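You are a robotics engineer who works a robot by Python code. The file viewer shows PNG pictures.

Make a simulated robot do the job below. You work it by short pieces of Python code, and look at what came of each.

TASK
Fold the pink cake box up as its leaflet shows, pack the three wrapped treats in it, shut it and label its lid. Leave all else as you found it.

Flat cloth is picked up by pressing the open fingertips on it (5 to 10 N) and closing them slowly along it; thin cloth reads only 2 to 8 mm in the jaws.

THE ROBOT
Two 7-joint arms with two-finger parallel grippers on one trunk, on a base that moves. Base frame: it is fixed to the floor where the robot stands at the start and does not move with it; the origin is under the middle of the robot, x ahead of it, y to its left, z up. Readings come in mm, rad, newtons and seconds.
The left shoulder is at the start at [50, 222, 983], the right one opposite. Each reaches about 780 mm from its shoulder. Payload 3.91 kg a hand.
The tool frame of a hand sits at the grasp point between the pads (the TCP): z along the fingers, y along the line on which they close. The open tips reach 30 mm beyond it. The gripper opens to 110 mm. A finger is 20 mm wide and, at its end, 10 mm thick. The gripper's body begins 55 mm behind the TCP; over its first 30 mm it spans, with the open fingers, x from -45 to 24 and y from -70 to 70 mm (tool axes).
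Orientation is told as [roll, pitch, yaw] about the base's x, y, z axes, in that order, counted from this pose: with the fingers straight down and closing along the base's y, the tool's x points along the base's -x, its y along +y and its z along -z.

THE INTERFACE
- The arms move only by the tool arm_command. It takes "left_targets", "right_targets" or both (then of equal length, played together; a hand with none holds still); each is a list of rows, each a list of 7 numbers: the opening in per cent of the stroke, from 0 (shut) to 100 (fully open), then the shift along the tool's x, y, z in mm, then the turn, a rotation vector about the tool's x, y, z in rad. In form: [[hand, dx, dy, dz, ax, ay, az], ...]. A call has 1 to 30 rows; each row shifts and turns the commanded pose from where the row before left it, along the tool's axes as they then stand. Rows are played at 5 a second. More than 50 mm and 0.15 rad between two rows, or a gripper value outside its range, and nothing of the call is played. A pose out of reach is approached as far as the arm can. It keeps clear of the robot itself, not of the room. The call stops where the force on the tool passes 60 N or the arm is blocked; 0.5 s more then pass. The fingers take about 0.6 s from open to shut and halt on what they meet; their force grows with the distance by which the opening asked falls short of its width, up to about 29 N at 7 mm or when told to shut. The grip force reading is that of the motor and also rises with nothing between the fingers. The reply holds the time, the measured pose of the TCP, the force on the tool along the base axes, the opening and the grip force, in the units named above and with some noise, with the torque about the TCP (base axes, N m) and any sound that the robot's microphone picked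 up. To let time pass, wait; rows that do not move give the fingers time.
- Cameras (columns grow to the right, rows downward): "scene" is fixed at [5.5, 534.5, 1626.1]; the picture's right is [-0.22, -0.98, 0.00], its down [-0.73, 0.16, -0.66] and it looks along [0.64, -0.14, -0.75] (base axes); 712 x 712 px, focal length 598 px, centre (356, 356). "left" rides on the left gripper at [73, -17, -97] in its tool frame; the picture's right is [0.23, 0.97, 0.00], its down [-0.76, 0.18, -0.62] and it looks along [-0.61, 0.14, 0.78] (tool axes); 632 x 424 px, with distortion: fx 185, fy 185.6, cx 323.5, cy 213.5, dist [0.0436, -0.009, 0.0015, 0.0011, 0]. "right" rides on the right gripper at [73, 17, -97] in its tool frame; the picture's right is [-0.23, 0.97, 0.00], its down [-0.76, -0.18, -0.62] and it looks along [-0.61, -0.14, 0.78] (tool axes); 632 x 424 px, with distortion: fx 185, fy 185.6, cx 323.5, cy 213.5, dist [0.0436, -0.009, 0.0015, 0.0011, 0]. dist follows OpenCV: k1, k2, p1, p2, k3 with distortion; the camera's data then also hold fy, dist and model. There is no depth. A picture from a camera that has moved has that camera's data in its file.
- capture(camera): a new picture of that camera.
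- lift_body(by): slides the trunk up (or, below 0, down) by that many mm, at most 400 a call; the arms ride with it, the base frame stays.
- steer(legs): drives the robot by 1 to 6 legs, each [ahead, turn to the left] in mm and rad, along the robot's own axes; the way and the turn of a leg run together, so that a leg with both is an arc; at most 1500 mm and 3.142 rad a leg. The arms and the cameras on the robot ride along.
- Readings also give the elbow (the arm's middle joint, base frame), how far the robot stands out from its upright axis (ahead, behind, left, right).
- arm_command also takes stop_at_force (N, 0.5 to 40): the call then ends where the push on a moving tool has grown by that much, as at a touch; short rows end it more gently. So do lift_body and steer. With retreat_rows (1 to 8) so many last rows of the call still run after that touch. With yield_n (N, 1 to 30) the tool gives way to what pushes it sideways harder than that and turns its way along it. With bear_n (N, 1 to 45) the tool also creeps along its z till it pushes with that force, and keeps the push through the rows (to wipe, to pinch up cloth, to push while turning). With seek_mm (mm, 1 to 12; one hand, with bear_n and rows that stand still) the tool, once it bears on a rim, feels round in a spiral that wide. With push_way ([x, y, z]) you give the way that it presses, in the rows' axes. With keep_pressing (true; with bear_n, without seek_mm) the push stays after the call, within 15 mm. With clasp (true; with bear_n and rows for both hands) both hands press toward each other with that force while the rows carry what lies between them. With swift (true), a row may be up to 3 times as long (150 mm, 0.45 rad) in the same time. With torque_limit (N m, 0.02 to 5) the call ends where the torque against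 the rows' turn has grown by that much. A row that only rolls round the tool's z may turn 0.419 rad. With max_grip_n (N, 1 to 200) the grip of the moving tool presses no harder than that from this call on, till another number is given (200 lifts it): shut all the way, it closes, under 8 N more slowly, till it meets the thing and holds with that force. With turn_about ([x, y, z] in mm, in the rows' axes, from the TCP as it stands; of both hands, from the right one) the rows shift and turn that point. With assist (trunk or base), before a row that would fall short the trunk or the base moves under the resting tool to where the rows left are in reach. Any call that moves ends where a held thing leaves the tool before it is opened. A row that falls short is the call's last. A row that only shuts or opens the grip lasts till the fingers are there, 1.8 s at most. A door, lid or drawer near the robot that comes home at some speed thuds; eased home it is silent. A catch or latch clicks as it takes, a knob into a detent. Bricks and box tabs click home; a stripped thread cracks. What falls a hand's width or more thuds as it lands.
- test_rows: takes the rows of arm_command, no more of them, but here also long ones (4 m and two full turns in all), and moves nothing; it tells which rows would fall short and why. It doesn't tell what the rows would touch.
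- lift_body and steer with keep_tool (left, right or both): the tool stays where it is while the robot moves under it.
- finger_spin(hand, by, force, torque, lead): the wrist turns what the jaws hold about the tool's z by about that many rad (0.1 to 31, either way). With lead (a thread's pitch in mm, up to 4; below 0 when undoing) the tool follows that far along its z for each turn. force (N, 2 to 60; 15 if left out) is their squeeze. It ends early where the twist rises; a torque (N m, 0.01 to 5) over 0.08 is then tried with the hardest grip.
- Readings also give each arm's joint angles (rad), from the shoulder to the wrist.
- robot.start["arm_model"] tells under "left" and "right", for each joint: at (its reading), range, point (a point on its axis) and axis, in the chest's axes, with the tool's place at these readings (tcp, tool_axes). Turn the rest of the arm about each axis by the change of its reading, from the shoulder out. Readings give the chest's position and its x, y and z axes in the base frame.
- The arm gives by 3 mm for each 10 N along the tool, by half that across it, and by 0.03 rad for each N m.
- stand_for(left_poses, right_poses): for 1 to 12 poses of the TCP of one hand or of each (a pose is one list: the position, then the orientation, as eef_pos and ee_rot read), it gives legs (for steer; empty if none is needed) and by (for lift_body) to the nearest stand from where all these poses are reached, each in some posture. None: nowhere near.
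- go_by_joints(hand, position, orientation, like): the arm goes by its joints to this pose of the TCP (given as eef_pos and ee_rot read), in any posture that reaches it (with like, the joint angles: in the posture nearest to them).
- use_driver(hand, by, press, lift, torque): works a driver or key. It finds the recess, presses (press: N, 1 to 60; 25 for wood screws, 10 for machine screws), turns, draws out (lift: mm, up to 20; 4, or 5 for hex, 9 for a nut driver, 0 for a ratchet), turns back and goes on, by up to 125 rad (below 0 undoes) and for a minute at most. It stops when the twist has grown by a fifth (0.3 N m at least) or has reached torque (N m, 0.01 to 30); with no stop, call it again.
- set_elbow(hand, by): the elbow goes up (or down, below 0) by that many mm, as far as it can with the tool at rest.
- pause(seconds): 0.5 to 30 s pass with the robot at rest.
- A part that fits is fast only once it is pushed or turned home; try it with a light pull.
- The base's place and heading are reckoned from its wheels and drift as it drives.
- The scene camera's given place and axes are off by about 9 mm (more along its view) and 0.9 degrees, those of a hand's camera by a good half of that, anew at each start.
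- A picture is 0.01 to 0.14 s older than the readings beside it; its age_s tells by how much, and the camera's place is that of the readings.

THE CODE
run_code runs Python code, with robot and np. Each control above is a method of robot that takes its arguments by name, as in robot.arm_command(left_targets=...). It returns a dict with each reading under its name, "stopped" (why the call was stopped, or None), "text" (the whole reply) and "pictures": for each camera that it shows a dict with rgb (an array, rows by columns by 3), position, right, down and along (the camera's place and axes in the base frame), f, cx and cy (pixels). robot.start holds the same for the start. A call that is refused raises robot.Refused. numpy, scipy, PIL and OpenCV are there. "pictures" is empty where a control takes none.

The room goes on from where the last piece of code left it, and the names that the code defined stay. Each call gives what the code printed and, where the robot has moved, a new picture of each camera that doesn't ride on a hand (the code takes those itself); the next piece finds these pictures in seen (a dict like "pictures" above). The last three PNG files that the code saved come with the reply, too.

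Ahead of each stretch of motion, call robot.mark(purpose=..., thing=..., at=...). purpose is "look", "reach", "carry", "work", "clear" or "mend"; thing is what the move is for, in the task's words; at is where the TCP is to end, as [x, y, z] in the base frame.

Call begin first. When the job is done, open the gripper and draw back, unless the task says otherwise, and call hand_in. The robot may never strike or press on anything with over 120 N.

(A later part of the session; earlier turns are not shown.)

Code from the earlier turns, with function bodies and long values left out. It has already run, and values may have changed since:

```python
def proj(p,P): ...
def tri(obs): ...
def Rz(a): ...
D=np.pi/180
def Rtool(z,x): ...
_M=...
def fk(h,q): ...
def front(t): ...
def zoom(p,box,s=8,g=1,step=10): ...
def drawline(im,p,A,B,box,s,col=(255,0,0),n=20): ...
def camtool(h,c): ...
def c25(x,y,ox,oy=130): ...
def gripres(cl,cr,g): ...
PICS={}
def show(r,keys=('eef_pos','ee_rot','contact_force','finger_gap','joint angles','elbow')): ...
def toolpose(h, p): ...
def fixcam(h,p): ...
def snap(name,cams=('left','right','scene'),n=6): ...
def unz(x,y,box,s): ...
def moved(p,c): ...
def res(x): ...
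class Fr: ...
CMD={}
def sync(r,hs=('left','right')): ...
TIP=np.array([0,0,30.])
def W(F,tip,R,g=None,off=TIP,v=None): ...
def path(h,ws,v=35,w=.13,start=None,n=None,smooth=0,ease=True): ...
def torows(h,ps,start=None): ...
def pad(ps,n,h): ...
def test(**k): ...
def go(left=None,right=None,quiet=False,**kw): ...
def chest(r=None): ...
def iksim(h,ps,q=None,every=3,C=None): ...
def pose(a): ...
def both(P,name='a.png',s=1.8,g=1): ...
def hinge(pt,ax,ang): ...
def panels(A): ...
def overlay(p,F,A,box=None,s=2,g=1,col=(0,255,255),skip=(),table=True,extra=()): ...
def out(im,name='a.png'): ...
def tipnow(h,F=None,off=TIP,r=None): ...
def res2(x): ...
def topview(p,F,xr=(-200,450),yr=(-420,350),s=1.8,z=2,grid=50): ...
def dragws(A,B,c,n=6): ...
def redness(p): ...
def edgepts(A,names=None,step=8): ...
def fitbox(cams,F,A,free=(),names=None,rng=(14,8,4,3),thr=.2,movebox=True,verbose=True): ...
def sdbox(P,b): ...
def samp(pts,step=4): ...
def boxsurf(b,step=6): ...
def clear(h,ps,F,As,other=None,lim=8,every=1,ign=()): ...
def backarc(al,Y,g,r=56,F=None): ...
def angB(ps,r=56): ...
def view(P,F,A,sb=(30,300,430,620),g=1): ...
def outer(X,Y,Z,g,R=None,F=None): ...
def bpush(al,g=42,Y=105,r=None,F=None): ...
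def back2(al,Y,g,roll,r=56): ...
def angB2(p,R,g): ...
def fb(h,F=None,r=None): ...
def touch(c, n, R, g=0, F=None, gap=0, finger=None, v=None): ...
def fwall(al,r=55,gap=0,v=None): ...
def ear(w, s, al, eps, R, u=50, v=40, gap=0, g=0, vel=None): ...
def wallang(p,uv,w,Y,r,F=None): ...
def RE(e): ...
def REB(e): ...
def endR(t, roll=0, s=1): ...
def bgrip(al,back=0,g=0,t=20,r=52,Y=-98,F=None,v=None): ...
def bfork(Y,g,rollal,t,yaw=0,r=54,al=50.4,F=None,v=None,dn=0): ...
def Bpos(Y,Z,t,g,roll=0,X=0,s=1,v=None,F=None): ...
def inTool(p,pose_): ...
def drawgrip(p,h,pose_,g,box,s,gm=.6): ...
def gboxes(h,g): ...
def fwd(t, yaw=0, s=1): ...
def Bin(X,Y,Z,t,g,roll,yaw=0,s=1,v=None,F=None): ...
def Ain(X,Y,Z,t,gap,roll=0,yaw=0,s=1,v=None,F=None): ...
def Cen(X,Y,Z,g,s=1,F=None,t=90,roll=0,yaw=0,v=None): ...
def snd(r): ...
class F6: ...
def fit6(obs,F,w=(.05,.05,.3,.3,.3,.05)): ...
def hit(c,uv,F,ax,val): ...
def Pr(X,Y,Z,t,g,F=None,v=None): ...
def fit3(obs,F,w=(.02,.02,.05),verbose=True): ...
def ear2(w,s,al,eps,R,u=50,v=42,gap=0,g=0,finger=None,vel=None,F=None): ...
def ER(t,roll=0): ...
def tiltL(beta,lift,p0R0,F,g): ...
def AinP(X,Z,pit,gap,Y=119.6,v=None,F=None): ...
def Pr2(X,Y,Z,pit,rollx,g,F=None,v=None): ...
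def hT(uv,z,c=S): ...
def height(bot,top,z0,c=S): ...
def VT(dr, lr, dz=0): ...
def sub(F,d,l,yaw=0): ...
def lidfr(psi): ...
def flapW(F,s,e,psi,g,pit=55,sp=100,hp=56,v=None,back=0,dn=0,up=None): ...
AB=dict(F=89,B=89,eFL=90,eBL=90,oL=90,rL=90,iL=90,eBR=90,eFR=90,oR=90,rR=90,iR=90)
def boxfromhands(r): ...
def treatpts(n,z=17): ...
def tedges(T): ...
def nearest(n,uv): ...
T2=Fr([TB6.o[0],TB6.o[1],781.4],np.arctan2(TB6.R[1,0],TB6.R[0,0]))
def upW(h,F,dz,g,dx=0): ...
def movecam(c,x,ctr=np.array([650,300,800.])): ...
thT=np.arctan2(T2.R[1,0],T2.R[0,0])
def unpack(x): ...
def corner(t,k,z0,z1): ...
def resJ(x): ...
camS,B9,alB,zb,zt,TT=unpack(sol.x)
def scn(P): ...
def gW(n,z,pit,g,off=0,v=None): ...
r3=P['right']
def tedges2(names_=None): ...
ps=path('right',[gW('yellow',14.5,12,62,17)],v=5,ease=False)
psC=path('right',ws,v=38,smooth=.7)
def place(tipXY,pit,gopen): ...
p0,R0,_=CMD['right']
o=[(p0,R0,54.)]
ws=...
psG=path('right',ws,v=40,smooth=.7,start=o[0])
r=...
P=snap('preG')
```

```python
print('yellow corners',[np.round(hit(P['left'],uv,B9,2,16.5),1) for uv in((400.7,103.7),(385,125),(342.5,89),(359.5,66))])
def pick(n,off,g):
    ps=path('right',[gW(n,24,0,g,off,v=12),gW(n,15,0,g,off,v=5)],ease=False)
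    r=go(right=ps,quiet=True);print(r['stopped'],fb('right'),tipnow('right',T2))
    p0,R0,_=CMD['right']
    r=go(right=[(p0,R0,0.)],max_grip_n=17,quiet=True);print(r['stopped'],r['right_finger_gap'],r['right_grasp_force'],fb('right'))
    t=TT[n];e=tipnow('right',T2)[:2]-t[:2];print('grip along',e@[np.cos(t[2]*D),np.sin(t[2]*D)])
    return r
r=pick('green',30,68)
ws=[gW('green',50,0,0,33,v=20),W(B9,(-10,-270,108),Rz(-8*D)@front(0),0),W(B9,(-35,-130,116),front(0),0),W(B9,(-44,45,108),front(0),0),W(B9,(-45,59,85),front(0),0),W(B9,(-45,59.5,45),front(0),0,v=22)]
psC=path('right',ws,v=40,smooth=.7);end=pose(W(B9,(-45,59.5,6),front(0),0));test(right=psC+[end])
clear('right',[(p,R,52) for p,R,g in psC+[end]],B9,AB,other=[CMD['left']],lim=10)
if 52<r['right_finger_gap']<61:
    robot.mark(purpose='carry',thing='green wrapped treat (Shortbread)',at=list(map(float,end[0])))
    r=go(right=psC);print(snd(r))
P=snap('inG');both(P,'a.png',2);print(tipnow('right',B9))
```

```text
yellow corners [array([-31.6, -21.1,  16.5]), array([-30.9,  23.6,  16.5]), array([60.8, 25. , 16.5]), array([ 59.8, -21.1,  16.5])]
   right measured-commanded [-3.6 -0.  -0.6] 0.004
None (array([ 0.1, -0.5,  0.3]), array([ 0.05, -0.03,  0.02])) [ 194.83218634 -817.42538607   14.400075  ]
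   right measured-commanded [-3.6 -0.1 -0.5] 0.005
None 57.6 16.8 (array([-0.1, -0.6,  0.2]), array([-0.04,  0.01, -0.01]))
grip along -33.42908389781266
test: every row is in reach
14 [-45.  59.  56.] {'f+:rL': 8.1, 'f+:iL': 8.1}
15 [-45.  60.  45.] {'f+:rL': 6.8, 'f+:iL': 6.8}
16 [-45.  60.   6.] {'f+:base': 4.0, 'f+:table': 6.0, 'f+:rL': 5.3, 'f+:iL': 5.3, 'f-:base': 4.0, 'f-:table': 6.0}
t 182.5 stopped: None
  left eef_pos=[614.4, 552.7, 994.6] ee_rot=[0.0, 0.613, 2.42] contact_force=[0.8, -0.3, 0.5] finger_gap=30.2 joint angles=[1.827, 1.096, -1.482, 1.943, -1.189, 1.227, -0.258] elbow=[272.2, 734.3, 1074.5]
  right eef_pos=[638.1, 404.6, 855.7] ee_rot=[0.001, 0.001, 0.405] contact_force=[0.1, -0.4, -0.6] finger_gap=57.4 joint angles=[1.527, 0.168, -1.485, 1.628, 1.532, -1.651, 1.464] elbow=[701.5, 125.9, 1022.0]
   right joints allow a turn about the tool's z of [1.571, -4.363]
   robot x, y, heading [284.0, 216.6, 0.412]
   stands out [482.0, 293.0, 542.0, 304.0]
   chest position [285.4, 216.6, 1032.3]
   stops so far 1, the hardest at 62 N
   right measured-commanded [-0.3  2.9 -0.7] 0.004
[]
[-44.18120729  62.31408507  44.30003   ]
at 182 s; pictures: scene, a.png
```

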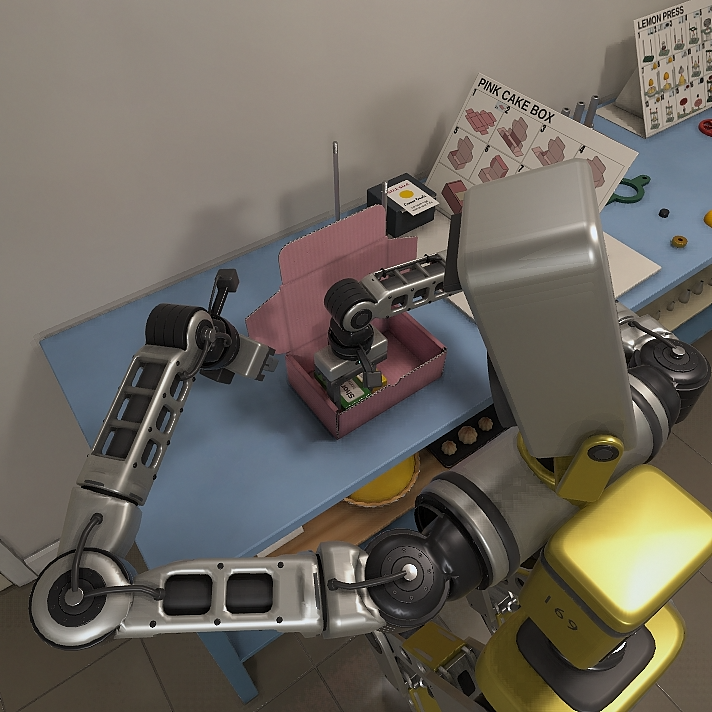

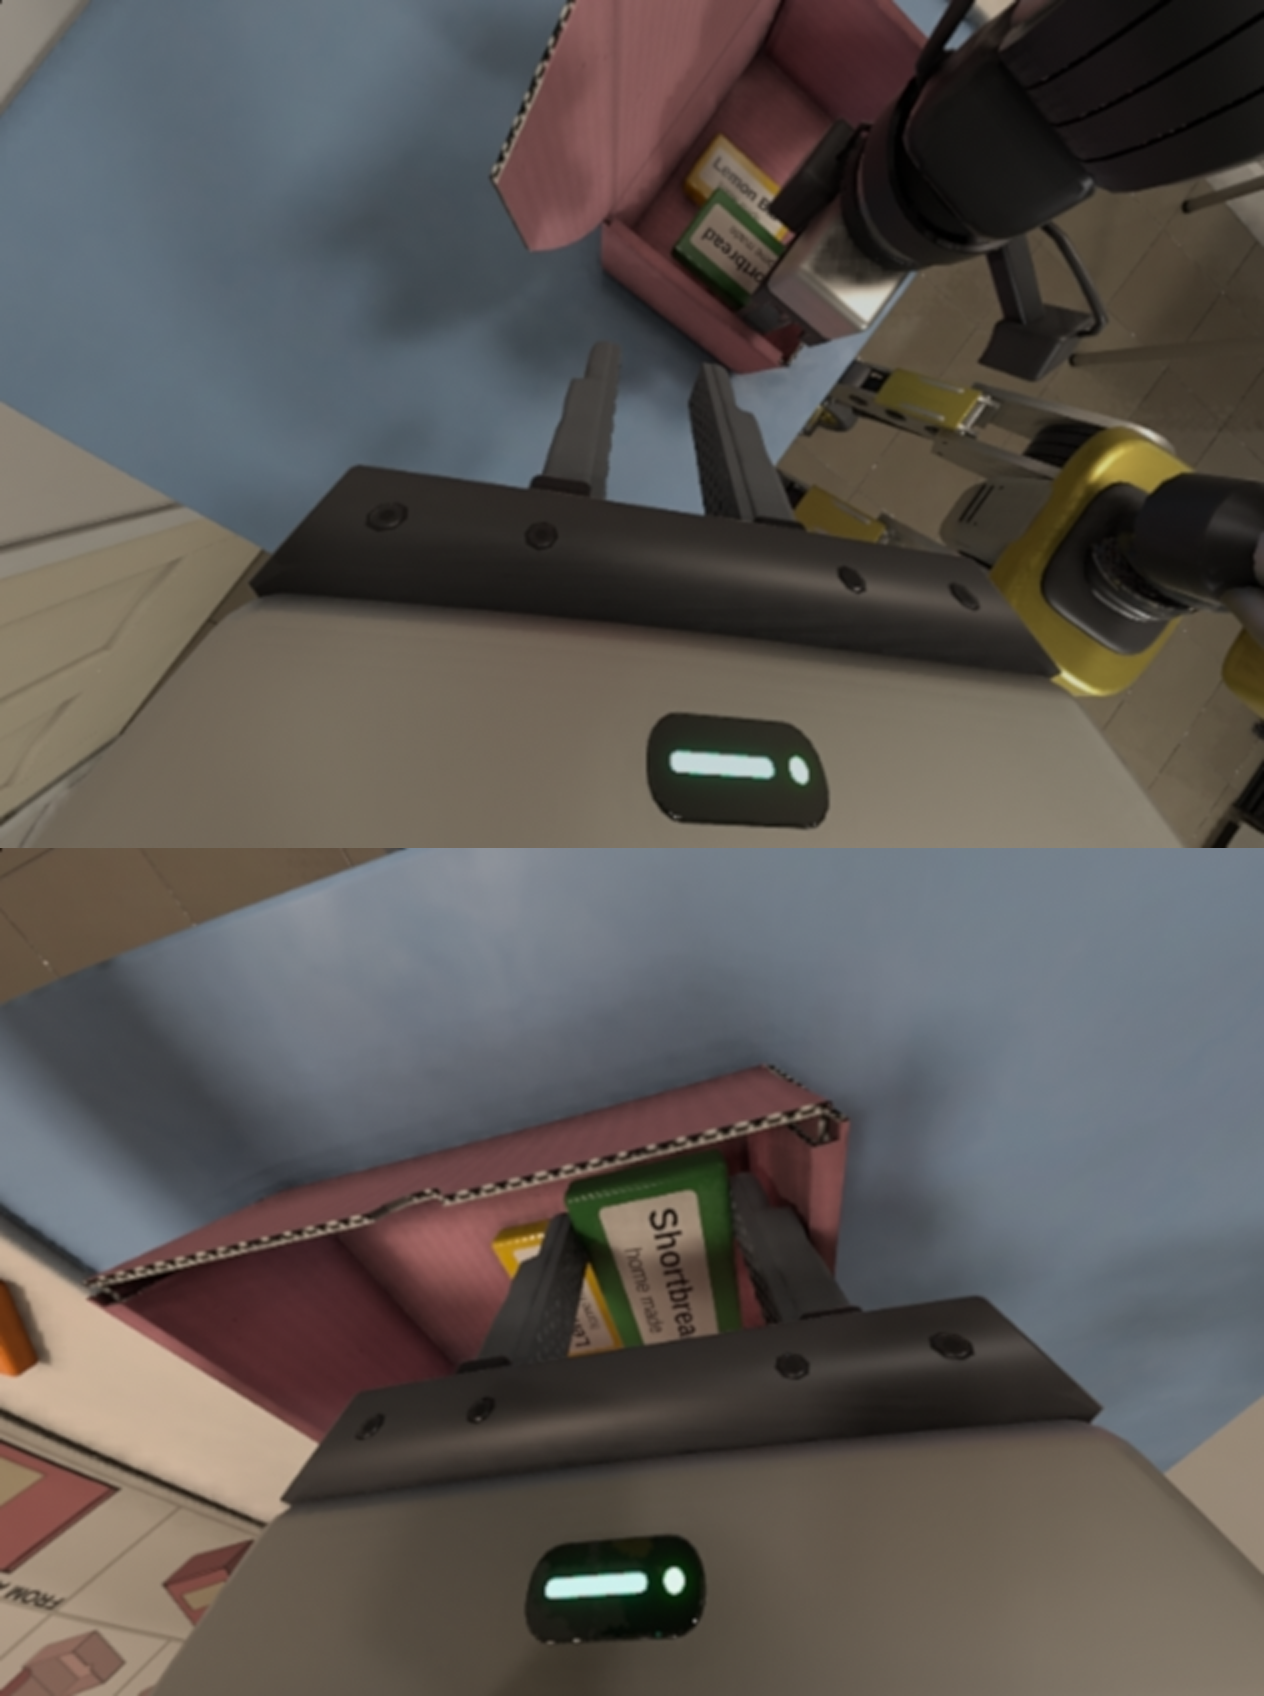

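```python
r=place((-46,56.3),0,0)
p0,R0,_=CMD['right'];o=[(p0,R0,57.5)];t=tipnow('right',B9)
ws=[W(B9,(t[0],t[1]-3,60),front(0),57.5,v=28),W(B9,(-42,40,108),front(0),58,v=32),W(B9,(-45,-150,116),Rz(-20*D)@front(0),60),gW('orange',92,0,62,28),gW('orange',45,0,62,25,v=25)]
psG=path('right',ws,v=40,smooth=.6,start=o[0]);test(right=o+psG)
clear('right',psG,B9,AB,lim=6)
if r['stopped'] and t[2]<10:
    robot.mark(purpose='clear',thing='green wrapped treat (Shortbread)',at=list(map(float,psG[3][0])))
    r=go(right=o,quiet=True)
    robot.mark(purpose='reach',thing='orange wrapped treat (Candied Peel)',at=list(map(float,pose(gW('orange',15,0,62,25))[0])))
    r=go(right=psG);print(snd(r))
P=snap('preO');out(overlay(P['right'],B9,None,(130,20,480,270),4,table=False,extra=tedges2(['orange'])),'a.png');out(overlay(P['left'],B9,AB,(230,0,510,200),4.5,table=False),'b.png')
```

```text
right measured-commanded [-1.6  2.8 -1.3] 0.004
   right measured-commanded [0. 0. 0.] 0.0
stopped in row 6 (right hand): the force on the tool changed by as much as was asked; the commanded pose now lies on the row's line, as far along as the tool got (array([-0.5, -0.1,  1.1]), array([-0.04, -0.08, -0.03])) [-45.96103147  58.31574105   4.90003   ] []
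test: every row is in reach
0 [-46.  58.  18.] {'f+:rL': 5.7, 'f+:iL': 5.7}
   right measured-commanded [ 0.4 -1.2  0.2] 0.0
t 189.1 stopped: None
  left eef_pos=[614.4, 552.8, 994.5] ee_rot=[0.001, 0.613, 2.42] contact_force=[0.5, -0.1, -0.8] finger_gap=30.2 joint angles=[1.833, 1.094, -1.48, 1.939, -1.185, 1.232, -0.257] elbow=[275.4, 734.2, 1072.7]
  right eef_pos=[761.9, 42.4, 856.3] ee_rot=[0.002, 0.0, -0.428] contact_force=[-0.2, 0.5, 0.4] finger_gap=67.2 joint angles=[1.534, 1.374, -1.478, 2.028, 1.59, -1.623, 1.491] elbow=[604.9, -200.0, 1032.4]
   right joints allow a turn about the tool's z of [1.396, -4.363]
   robot x, y, heading [284.0, 216.6, 0.412]
   stands out [482.0, 293.0, 542.0, 573.0]
   chest position [285.0, 216.4, 1032.0]
   stops so far 1, the hardest at 62 N
   right measured-commanded [ 0.4 -0.  -0.1] 0.003
[]
at 189 s; pictures: scene, a.png, b.png
```

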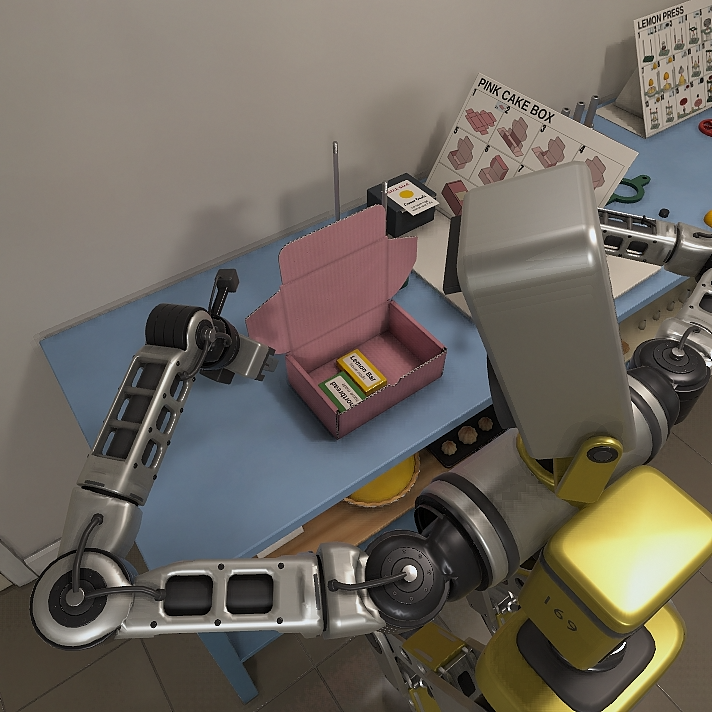

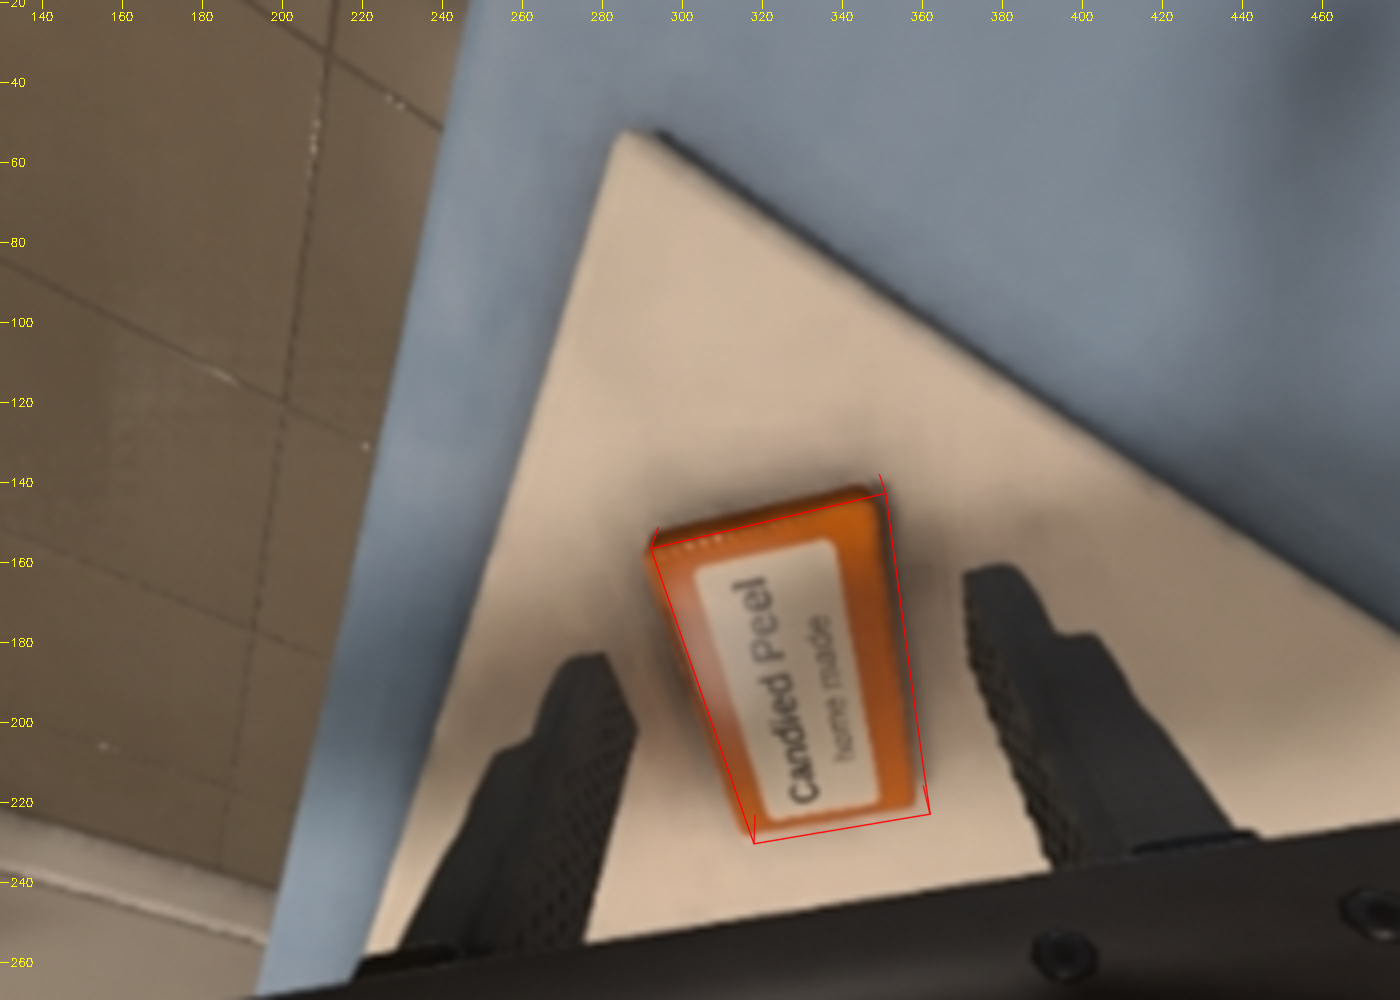

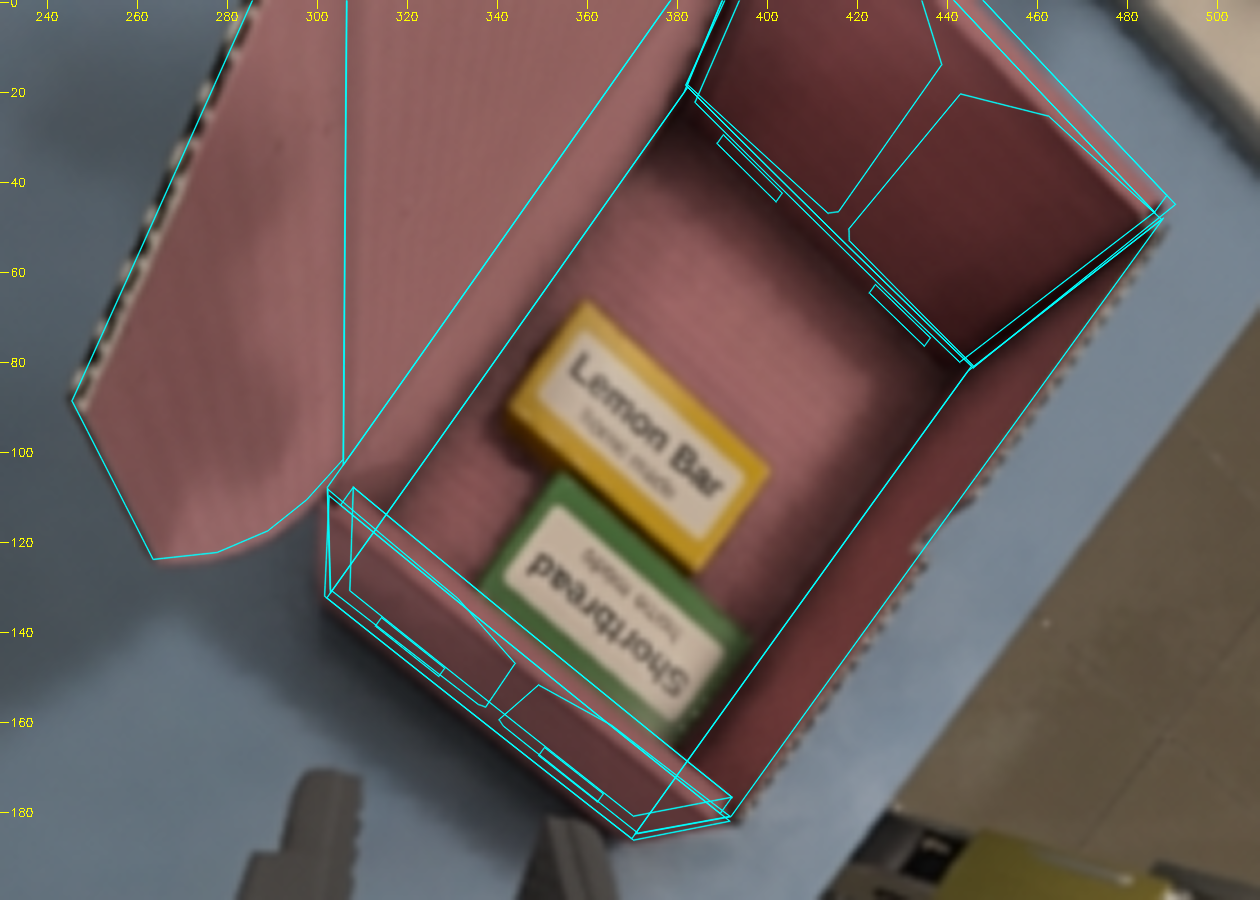

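```python
t=TT['orange'];t[:2]+=-2*np.array([-np.sin(t[2]*D),np.cos(t[2]*D)])
r=pick('orange',25,62)
ws=[gW('orange',50,0,0,27,v=20),W(B9,(-55,-250,108),Rz(-28*D)@front(0),0),W(B9,(-46,-90,112),Rz(-4*D)@front(0),0),W(B9,(-45,-61,90),front(0),0),W(B9,(-45,-60,45),front(0),0,v=22)]
psC=path('right',ws,v=40,smooth=.6);end=pose(W(B9,(-45,-60,6),front(0),0));test(right=psC+[end])
clear('right',[(p,R,46) for p,R,g in psC+[end]],B9,AB,other=[CMD['left']],lim=10)
if 44<r['right_finger_gap']<54:
    robot.mark(purpose='carry',thing='orange wrapped treat (Candied Peel)',at=list(map(float,end[0])))
    r=go(right=psC,quiet=True);print(snd(r),r['stopped'],r['right_finger_gap']);t=tipnow('right',B9);print(t)
    if not r['stopped'] and r['right_finger_gap']>44:
        r=place((-45-(t[0]+45)*.7,-60-(t[1]+60)*.7),0,0)
P=snap('inO');both(P,'a.png',2)
```

```text
right measured-commanded [ 1.5 -0.6  1.6] 0.002
None (array([-0.9, -1.3, -0.5]), array([ 0.  ,  0.01, -0.02])) [  89.52010654 -784.2526906    16.600015  ]
   right measured-commanded [ 1.4 -0.7  1.3] 0.004
None 49.2 15.1 (array([-0.3,  0.6,  0.6]), array([-0.02,  0.01,  0.01]))
grip along -23.385189781608755
test: every row is in reach
12 [-45. -60.  45.] {'f-:rR': 9.6, 'f-:iR': 9.6}
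13 [-45. -60.   6.] {'f+:base': 4.0, 'f+:table': 6.0, 'f-:base': 4.0, 'f-:table': 6.0, 'f-:rR': 8.1, 'f-:iR': 8.1}
   right measured-commanded [ 0.3 -2.2 -0.4] 0.001
[] None 49.2
[-45.58849642 -62.1768348   44.600015  ]
   right measured-commanded [-1.3 -1.4 -0.2] 0.003
   right measured-commanded [0. 0. 0.] 0.0
stopped in row 5 (right hand): the force on the tool changed by as much as was asked; the commanded pose now lies on the row's line, as far along as the tool got (array([-0.2, -0.5, -0.6]), array([-0.01,  0.03,  0.01])) [-44.34180928 -58.79367486   7.500015  ] []
at 197 s; pictures: scene, a.png
```

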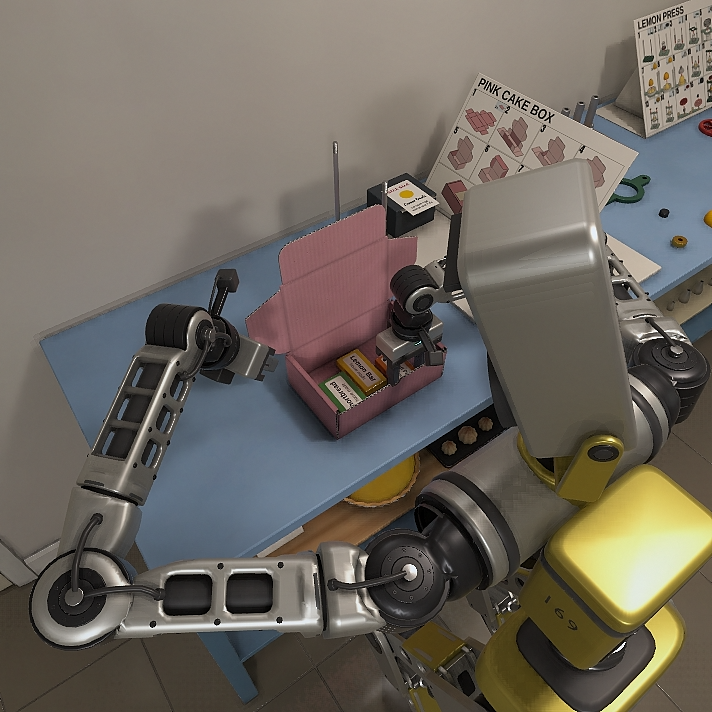

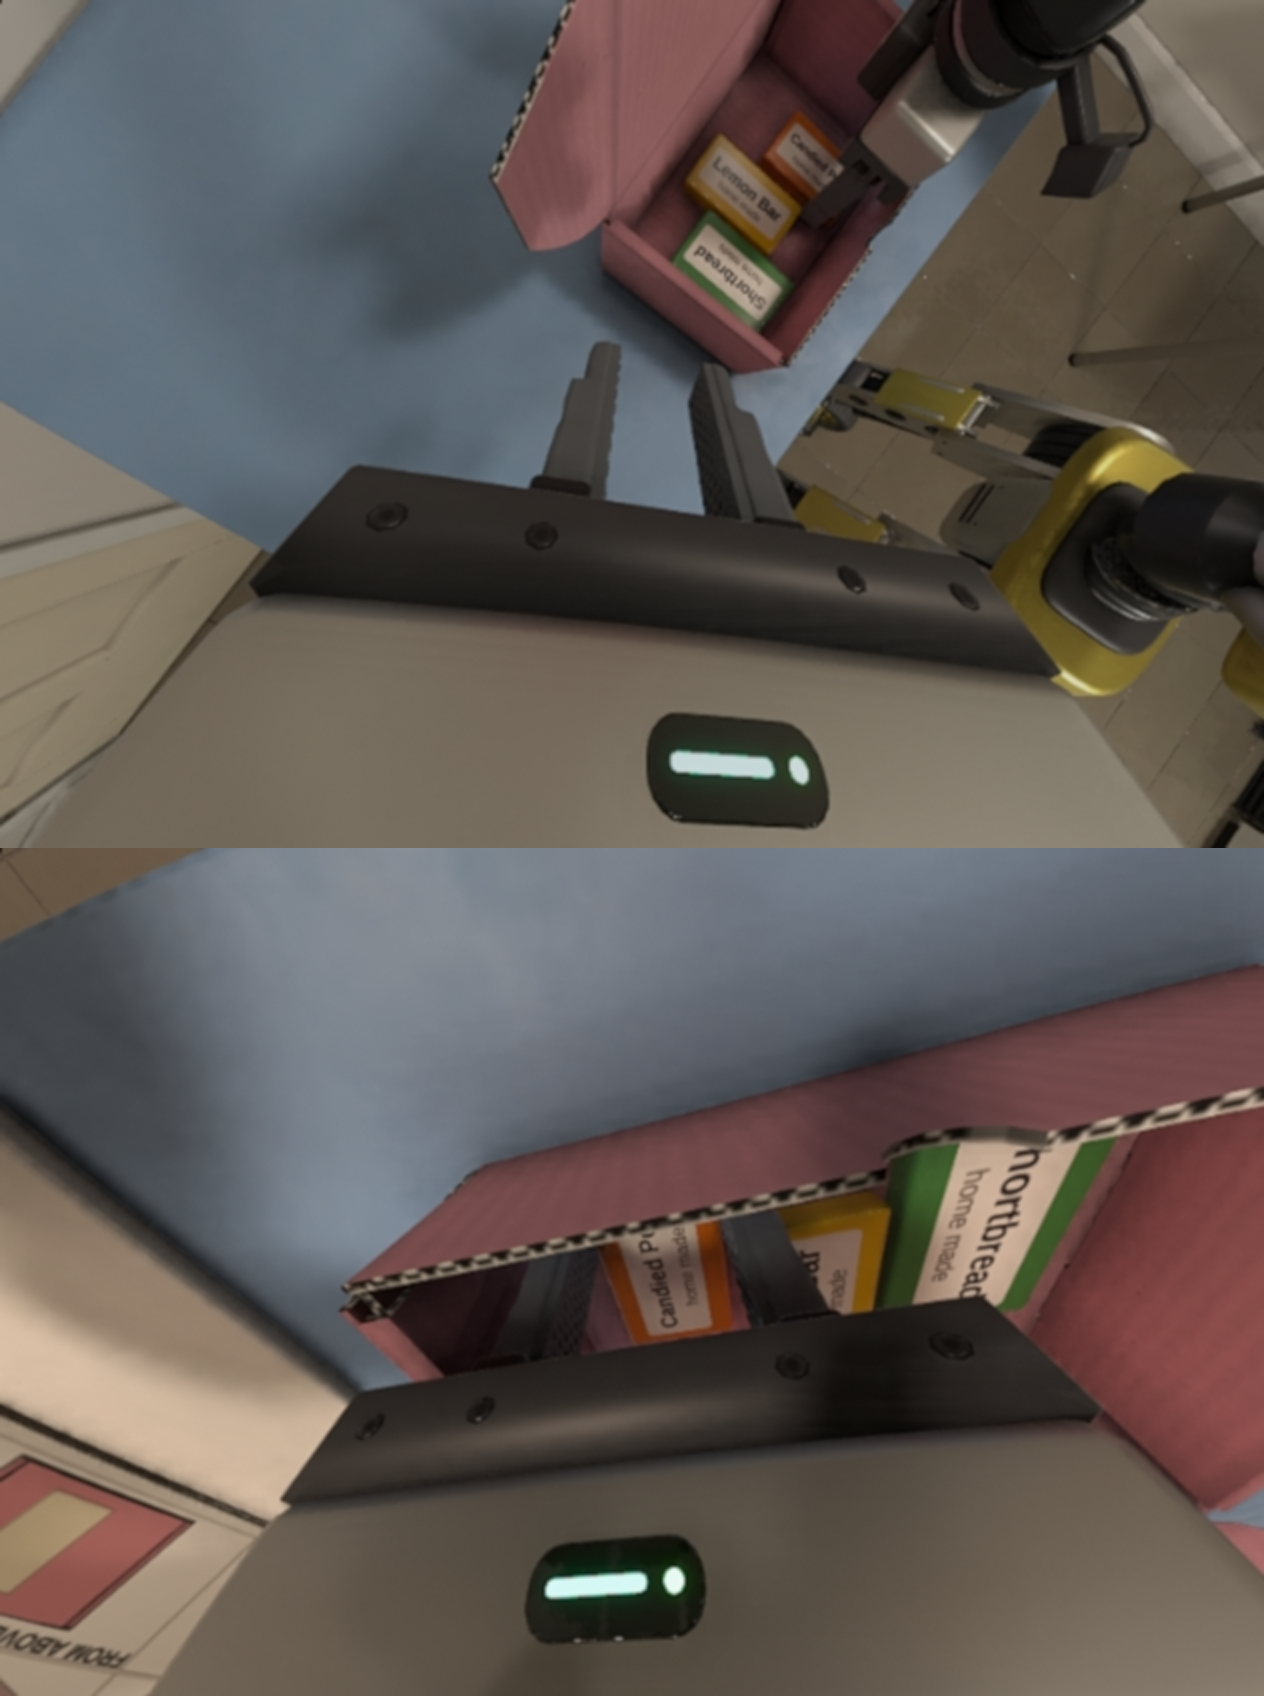

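```python
S2=scn(PICS['tabs'])
k=tri([(PICS['toY']['right'],492,45),(S2,381,284)]);print('rod base',B9.inv(k[0]),k[1]);print('rod top',hit(S2,(384.5,182),B9,0,B9.inv(k[0])[0]))
def lidfr(psi):
    c,s_=np.cos(psi*D),np.sin(psi*D);return np.array([np.interp(psi,[60,92.4],[77,79.2]),0,77.5]),np.array([-c,0,s_]),np.array([-s_,0,-c])
def FW(F,s,e,psi,g,**k): return flapW(F,s,e,psi,g,sp=85,hp=56,**k)
def lidseq(F,s,psi1=46): return [FW(F,s,e,92.4,0) for e in range(5,96,10)]+[FW(F,s,95,p_,0) for p_ in np.linspace(88,psi1,8)]
C=chest();print('box rel chest',C.inv(B9.p((0,0,0))))
for back in(0,35,55,75):
    Bv=Fr(B9.p((0,0,0))+C.R[:,0]*back,np.arctan2(B9.R[1,0],B9.R[0,0]))
    L=[pose(FW(Bv,1,0,92.4,22,back=42)),pose(FW(Bv,1,0,92.4,22))]+[pose(w) for w in lidseq(Bv,1)]
    Rr=[pose(W(Bv,(-44,-80,130),front(0),50)),pose(FW(Bv,-1,0,92.4,22,back=42)),pose(FW(Bv,-1,0,92.4,22))]+[pose(w) for w in lidseq(Bv,-1)]
    print(back,end=' ');test(left=[CMD['left']]+L,right=Rr)
```

```text
rod base [ 180.05004247 -171.93255073   17.40386237] [1.024445128547193, 1.024445128547091]
rod top [ 180.05004247 -173.47492491  258.62531315]
box rel chest [ 443.8726225   -32.04402484 -251.4       ]
0 test: right hand would fall short: row 18, 19, 20, 21 (row 18: joint 4 at its end (1 is at the shoulder); short by 4.0 mm and 0.017 rad; the last pose is in reach with the trunk moved by 50.0 mm; with assist the robot looks for a place from which the rows are in reach)
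35 test: every row is in reach
55 test: every row is in reach
75 test: every row is in reach
at 197 s; pictures: scene
```

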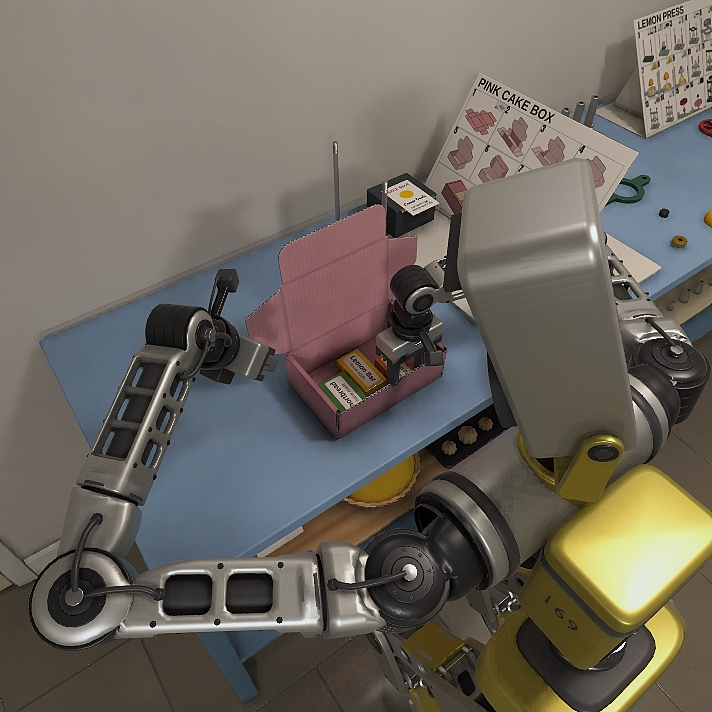

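```python
def tuckW(F,psi,e,R,Y=-50,u=52,gap=0,g=0,v=None):
    o,es,eh=lidfr(psi);ud=np.cos(e*D)*es+np.sin(e*D)*eh;n=np.sin(e*D)*es-np.cos(e*D)*eh
    return touch(o+148.5*es+u*ud+[0,Y,0],n,R,g,F=F,gap=gap,v=v)
def upc(pit): return Rtool((np.cos(pit*D),0,-np.sin(pit*D)),(np.sin(pit*D),0,np.cos(pit*D)))
def lidW(F,psi,s,Y,R,gap=0,g=0,v=None):
    o,es,eh=lidfr(psi);return touch(o+s*es+[0,Y,0],-eh,R,g,F=F,gap=gap,v=v)
back=60;Bv=Fr(B9.p((0,0,0))+C.R[:,0]*back,np.arctan2(B9.R[1,0],B9.R[0,0]))
L=[CMD['left'],pose(FW(Bv,1,0,92.4,22))]+[pose(FW(Bv,1,e,p_,0)) for e,p_ in((30,92.4),(60,92.4),(95,92.4),(95,70),(95,46))]
Rr=[pose(W(Bv,(-44,-80,130),front(0),50)),pose(FW(Bv,-1,0,92.4,22))]+[pose(FW(Bv,-1,e,p_,0)) for e,p_ in((30,92.4),(60,92.4),(95,92.4),(95,70),(95,46))]
R2=[pose(w) for w in [FW(Bv,-1,93,46,14,back=36),W(Bv,(-55,-135,190),front(55),0),W(Bv,(-55,-120,258),front(38),0),tuckW(Bv,46,0,front(35),gap=15)]+[tuckW(Bv,46,e,front(35)) for e in(0,40,80,112)]]
L2=[pose(w) for w in [FW(Bv,1,93,46,14,back=36),W(Bv,(-48,142,130),upc(20),0),W(Bv,(-30,135,205),upc(50),0),lidW(Bv,46,100,80,upc(55),gap=12),lidW(Bv,35,100,80,upc(55)),lidW(Bv,22,100,80,upc(55)),lidW(Bv,0,110,60,upc(55))]]
R3=[R2[-1]]*4+[pose(tuckW(Bv,35,108,front(35))),pose(tuckW(Bv,22,102,front(35),u=40)),pose(W(Bv,(-110,-120,130),front(35),0))]
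test(left=L+[L[-1]]*len(R2)+L2,right=Rr+R2+R3)
for q in R2+L2: print(np.round(Bv.inv(q[0]+q[1]@TIP)))
```

```text
test: right hand would fall short: row 9, 10 (row 9: joint 4 at its end (1 is at the shoulder); short by 89.0 mm and 0.367 rad; another posture of the arm reaches the last pose; with assist the robot looks for a place from which the rows are in reach)
[ -58. -102.  107.]
[ -55. -135.  190.]
[ -55. -120.  258.]
[-44. -50. 240.]
[-54. -50. 229.]
[-77. -50. 197.]
[-70. -50. 156.]
[-53. -50. 139.]
[-58. 102. 107.]
[-48. 142. 130.]
[-30. 135. 205.]
[ 24.  80. 165.]
[  1.  80. 143.]
[-12.  80. 124.]
[-33.  60.  84.]
at 197 s; pictures: scene
```

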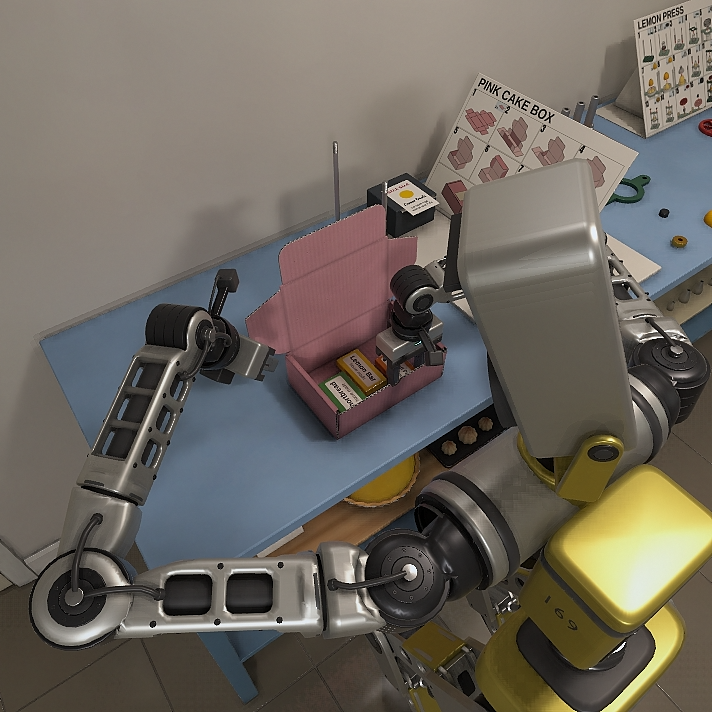

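```python
for back in(60,80):
  for yw in(0,25,45):
    Bv=Fr(B9.p((0,0,0))+C.R[:,0]*back,np.arctan2(B9.R[1,0],B9.R[0,0]))
    L=[CMD['left'],pose(FW(Bv,1,0,92.4,22))]+[pose(FW(Bv,1,e,p_,0)) for e,p_ in((30,92.4),(60,92.4),(95,92.4),(95,70),(95,46))]
    Rr=[pose(W(Bv,(-44,-80,130),front(0),50)),pose(FW(Bv,-1,0,92.4,22))]+[pose(FW(Bv,-1,e,p_,0)) for e,p_ in((30,92.4),(60,92.4),(95,92.4),(95,70),(95,46))]
    RT=Rz(yw*D)@front(35)
    R2=[pose(w) for w in [FW(Bv,-1,93,46,14,back=34),W(Bv,(-52,-140,118),Rz(yw*.4*D)@front(62),0),W(Bv,(-42,-145,150),Rz(yw*.8*D)@front(45),0),W(Bv,(-42,-140,200),RT,0),W(Bv,(-45,-120,255),RT,0),tuckW(Bv,46,0,RT,gap=15)]+[tuckW(Bv,46,e,RT) for e in(0,40,80,112)]]
    L2=[pose(w) for w in [FW(Bv,1,93,46,14,back=34),W(Bv,(-48,142,130),upc(20),0),W(Bv,(-30,135,205),upc(50),0),lidW(Bv,46,100,80,upc(55),gap=12),lidW(Bv,35,100,80,upc(55)),lidW(Bv,22,100,80,upc(55)),lidW(Bv,0,110,60,upc(55))]]
    R3=[R2[-1]]*4+[pose(tuckW(Bv,35,108,RT)),pose(tuckW(Bv,22,102,RT,u=40)),pose(W(Bv,(-110,-120,130),RT,0))]
    print(back,yw,end=' ');test(left=L+[L[-1]]*len(R2)+L2,right=Rr+R2+R3)
print(_M['right']['rg'])
```

```text
60 0 test: right hand would fall short: row 9 (row 9: joint 4 at its end (1 is at the shoulder); short by 30.0 mm and 0.209 rad; another posture of the arm reaches the last pose; with assist the robot looks for a place from which the rows are in reach)
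60 25 test: right hand would fall short: row 9, 10 (row 9: joint 4 at its end (1 is at the shoulder); short by 38.0 mm and 0.297 rad; another posture of the arm reaches the last pose; with assist the robot looks for a place from which the rows are in reach)
60 45 test: right hand would fall short: row 9, 10, 11 (row 9: joint 4 at its end (1 is at the shoulder); short by 43.0 mm and 0.384 rad; another posture of the arm reaches the last pose; with assist the robot looks for a place from which the rows are in reach)
80 0 test: every row is in reach
80 25 test: every row is in reach
80 45 test: every row is in reach
[[-1.15192  2.96706]
 [-0.40143  2.56563]
 [-2.56563  2.56563]
 [ 0.03491  2.51327]
 [-2.86234  2.86234]
 [-2.00713  2.00713]
 [-3.00197  3.00197]]
at 197 s; pictures: scene
```

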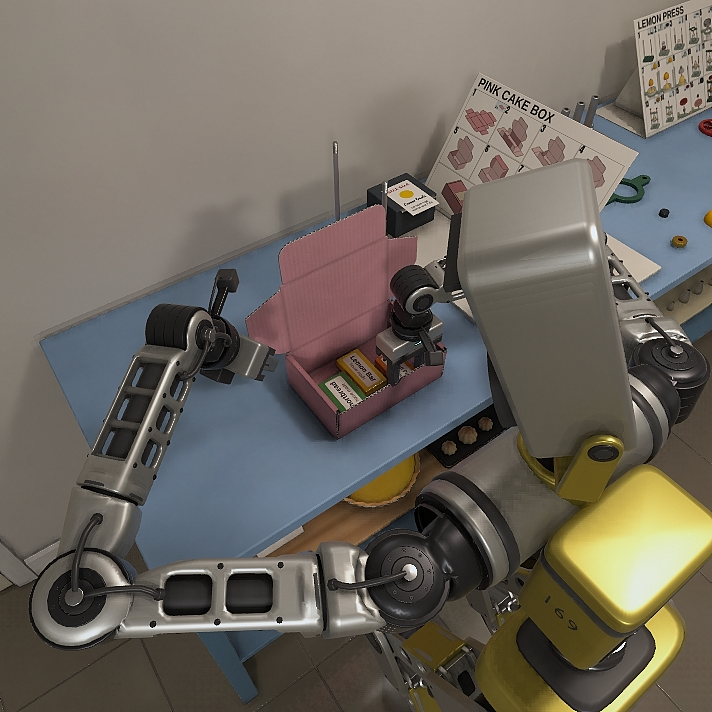

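```python
for back in(80,90,100):
    Bv=Fr(B9.p((0,0,0))+C.R[:,0]*back,np.arctan2(B9.R[1,0],B9.R[0,0]))
    print(back,end=' ');test(left=[CMD['left'],pose(FW(Bv,1,0,92.4,22,back=42)),pose(FW(Bv,1,0,92.4,22))],right=[pose(W(Bv,(-44,-80,130),front(0),50)),pose(FW(Bv,-1,0,92.4,22,back=42)),pose(FW(Bv,-1,0,92.4,22))])
p0,R0,_=CMD['right'];o=[(p0,R0,51.)];t=tipnow('right',B9)
pre={h:FW(B9,s,0,92.4,26,back=42) for h,s in(('left',1),('right',-1))}
wr=[W(B9,(t[0],t[1],60),front(0),51,v=28),W(B9,(-42,-65,108),front(0),50,v=30),dict(FW(B9,-1,35,92.4,30,back=42),tip=B9.p((5,-195,180))),dict(pre['right'],tip=pre['right']['tip']+B9.R@[-25,-12,3]),pre['right']]
psR=path('right',wr,v=35,w=.145,smooth=.6,start=o[0]);psL=path('left',[dict(pre['left'],tip=pre['left']['tip']+B9.R@[-25,10,3]),pre['left']],n=7,smooth=.5)
psL=[CMD['left']]*(len(psR)-len(psL))+psL
test(left=psL,right=psR);print(len(psR))
clear('right',psR,B9,AB,lim=9);print('-');clear('left',psL[-7:],B9,AB,lim=9)
```

```text
80 test: right hand would fall short: row 2 (row 2: the arm is stretched; short by 4.0 mm and 0.035 rad; another posture of the arm reaches the last pose; with assist the robot looks for a place from which the rows are in reach)
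90 test: left hand would fall short: row 2 (row 2: the arm is stretched; short by 4.0 mm and 0.017 rad; another posture of the arm reaches the last pose; with assist the robot looks for a place from which the rows are in reach)
right hand would fall short: row 2, 3 (row 2: the arm is stretched; short by 11.0 mm and 0.087 rad; the last pose is in reach with the trunk moved by 50.0 mm; with assist the robot looks for a place from which the rows are in reach)
100 test: left hand would fall short: row 2, 3 (row 2: the arm is stretched; short by 12.0 mm and 0.035 rad; the last pose is in reach with the trunk moved by 50.0 mm; with assist the robot looks for a place from which the rows are in reach)
right hand would fall short: row 2, 3 (row 2: joint 4 at its end (1 is at the shoulder); short by 19.0 mm and 0.157 rad; no clear posture reaches the last pose from here; it does with the base 100.0 mm ahead and 0.0 to the left; it does with the tool turned by [0.157, -0.401, -0.297] rad about the base axes; with assist the robot looks for a place from which the rows are in reach)
test: every row is in reach
18
0 [-44. -59.  21.] {'f-:rR': 8.1, 'f-:iR': 8.1}
1 [-44. -59.  47.] {'f-:rR': 8.0, 'f-:iR': 8.0}
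-
at 197 s; pictures: scene
```

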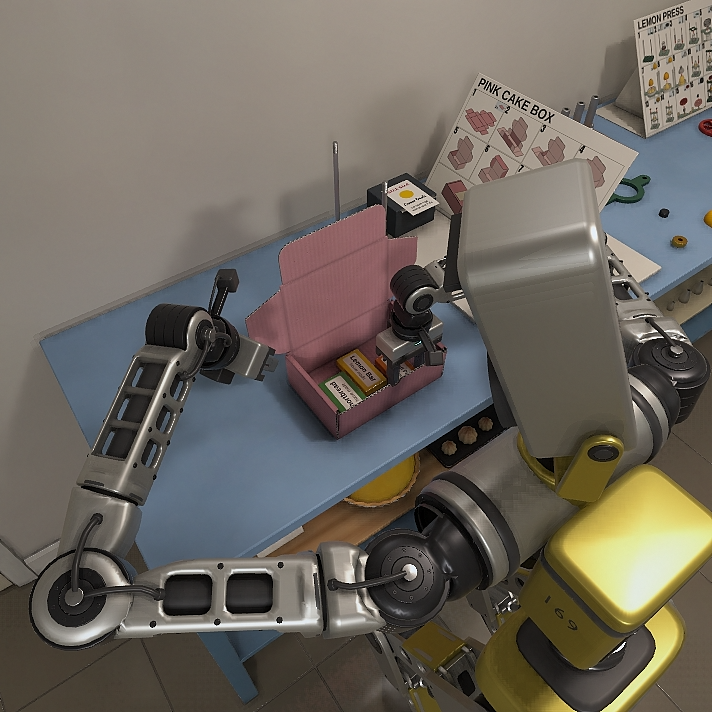

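```python
def hT(uv,z,c=S2): return hit(c,uv,T2,2,z)
def height(bot,top,z0,c=S2):
    b=hT(bot,z0,c);zs=np.arange(z0,500,.5);e=[np.linalg.norm(proj(c,T2.p(np.array([[b[0],b[1],z]])))[0]-np.array(top)) for z in zs];i=int(np.argmin(e));return np.round(b,1),zs[i],round(e[i],1)
print('disp',height((367,215),(367,189.5),11),height((394.5,237),(395,210),11),height((433,219),(436,194),11))
for z in(80,84,88): print('label',z,[np.round(hT(u,z)[:2]) for u in[(381,190.5),(406.5,179.3),(439.5,202.5),(413.5,215)]])
lab=lambda F,tip,t,g:pose(W(F,tip,Rtool((np.cos(t*D),0,-np.sin(t*D)),(0,1,0)),g))
for back in(80,90,100):
    sh_=C.R[:,0]*back;Tv=Fr(T2.p((0,0,0))+sh_,thT);Bv=Fr(B9.p((0,0,0))+sh_,np.arctan2(B9.R[1,0],B9.R[0,0]))
    print(back,end=' ');test(right=[pose(W(Bv,(-110,-120,130),front(35),0)),lab(Tv,(250,-780,130),20,20),lab(Tv,(380,-820,86),0,20),lab(Tv,(445,-820,84),0,20),lab(Tv,(420,-820,120),0,20),lab(Tv,(200,-700,160),10,20),lab(Bv,(-40,-19,120),12,0),lab(Bv,(-40,-19,92),12,0),lab(Bv,(-75,-19,92),12,0)])
out(zoom(PICS['preY']['right'],(350,130,500,250),8,.6),'a.png')
```

```text
disp (array([ 565.1, -765.9,   11. ]), np.float64(81.0), np.float64(0.2)) (array([ 459. , -764.8,   11. ]), np.float64(84.0), np.float64(0.8)) (array([ 458.3, -881.1,   11. ]), np.float64(79.5), np.float64(0.4))
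label 80 [array([ 544., -790.]), array([ 544., -866.]), array([ 427., -865.]), array([ 426., -788.])]
label 84 [array([ 539., -786.]), array([ 540., -862.]), array([ 423., -861.]), array([ 421., -784.])]
label 88 [array([ 534., -782.]), array([ 535., -858.]), array([ 419., -856.]), array([ 417., -780.])]
80 test: every row is in reach
90 test: right hand would fall short: row 4 (row 4: the arm is stretched; short by 3.0 mm and 0.0 rad; another posture of the arm reaches the last pose; with assist the robot looks for a place from which the rows are in reach)
100 test: right hand would fall short: row 4 (row 4: the arm is stretched; short by 13.0 mm and 0.0 rad; another posture of the arm reaches the last pose; with assist the robot looks for a place from which the rows are in reach)
at 197 s; pictures: scene, a.png
```

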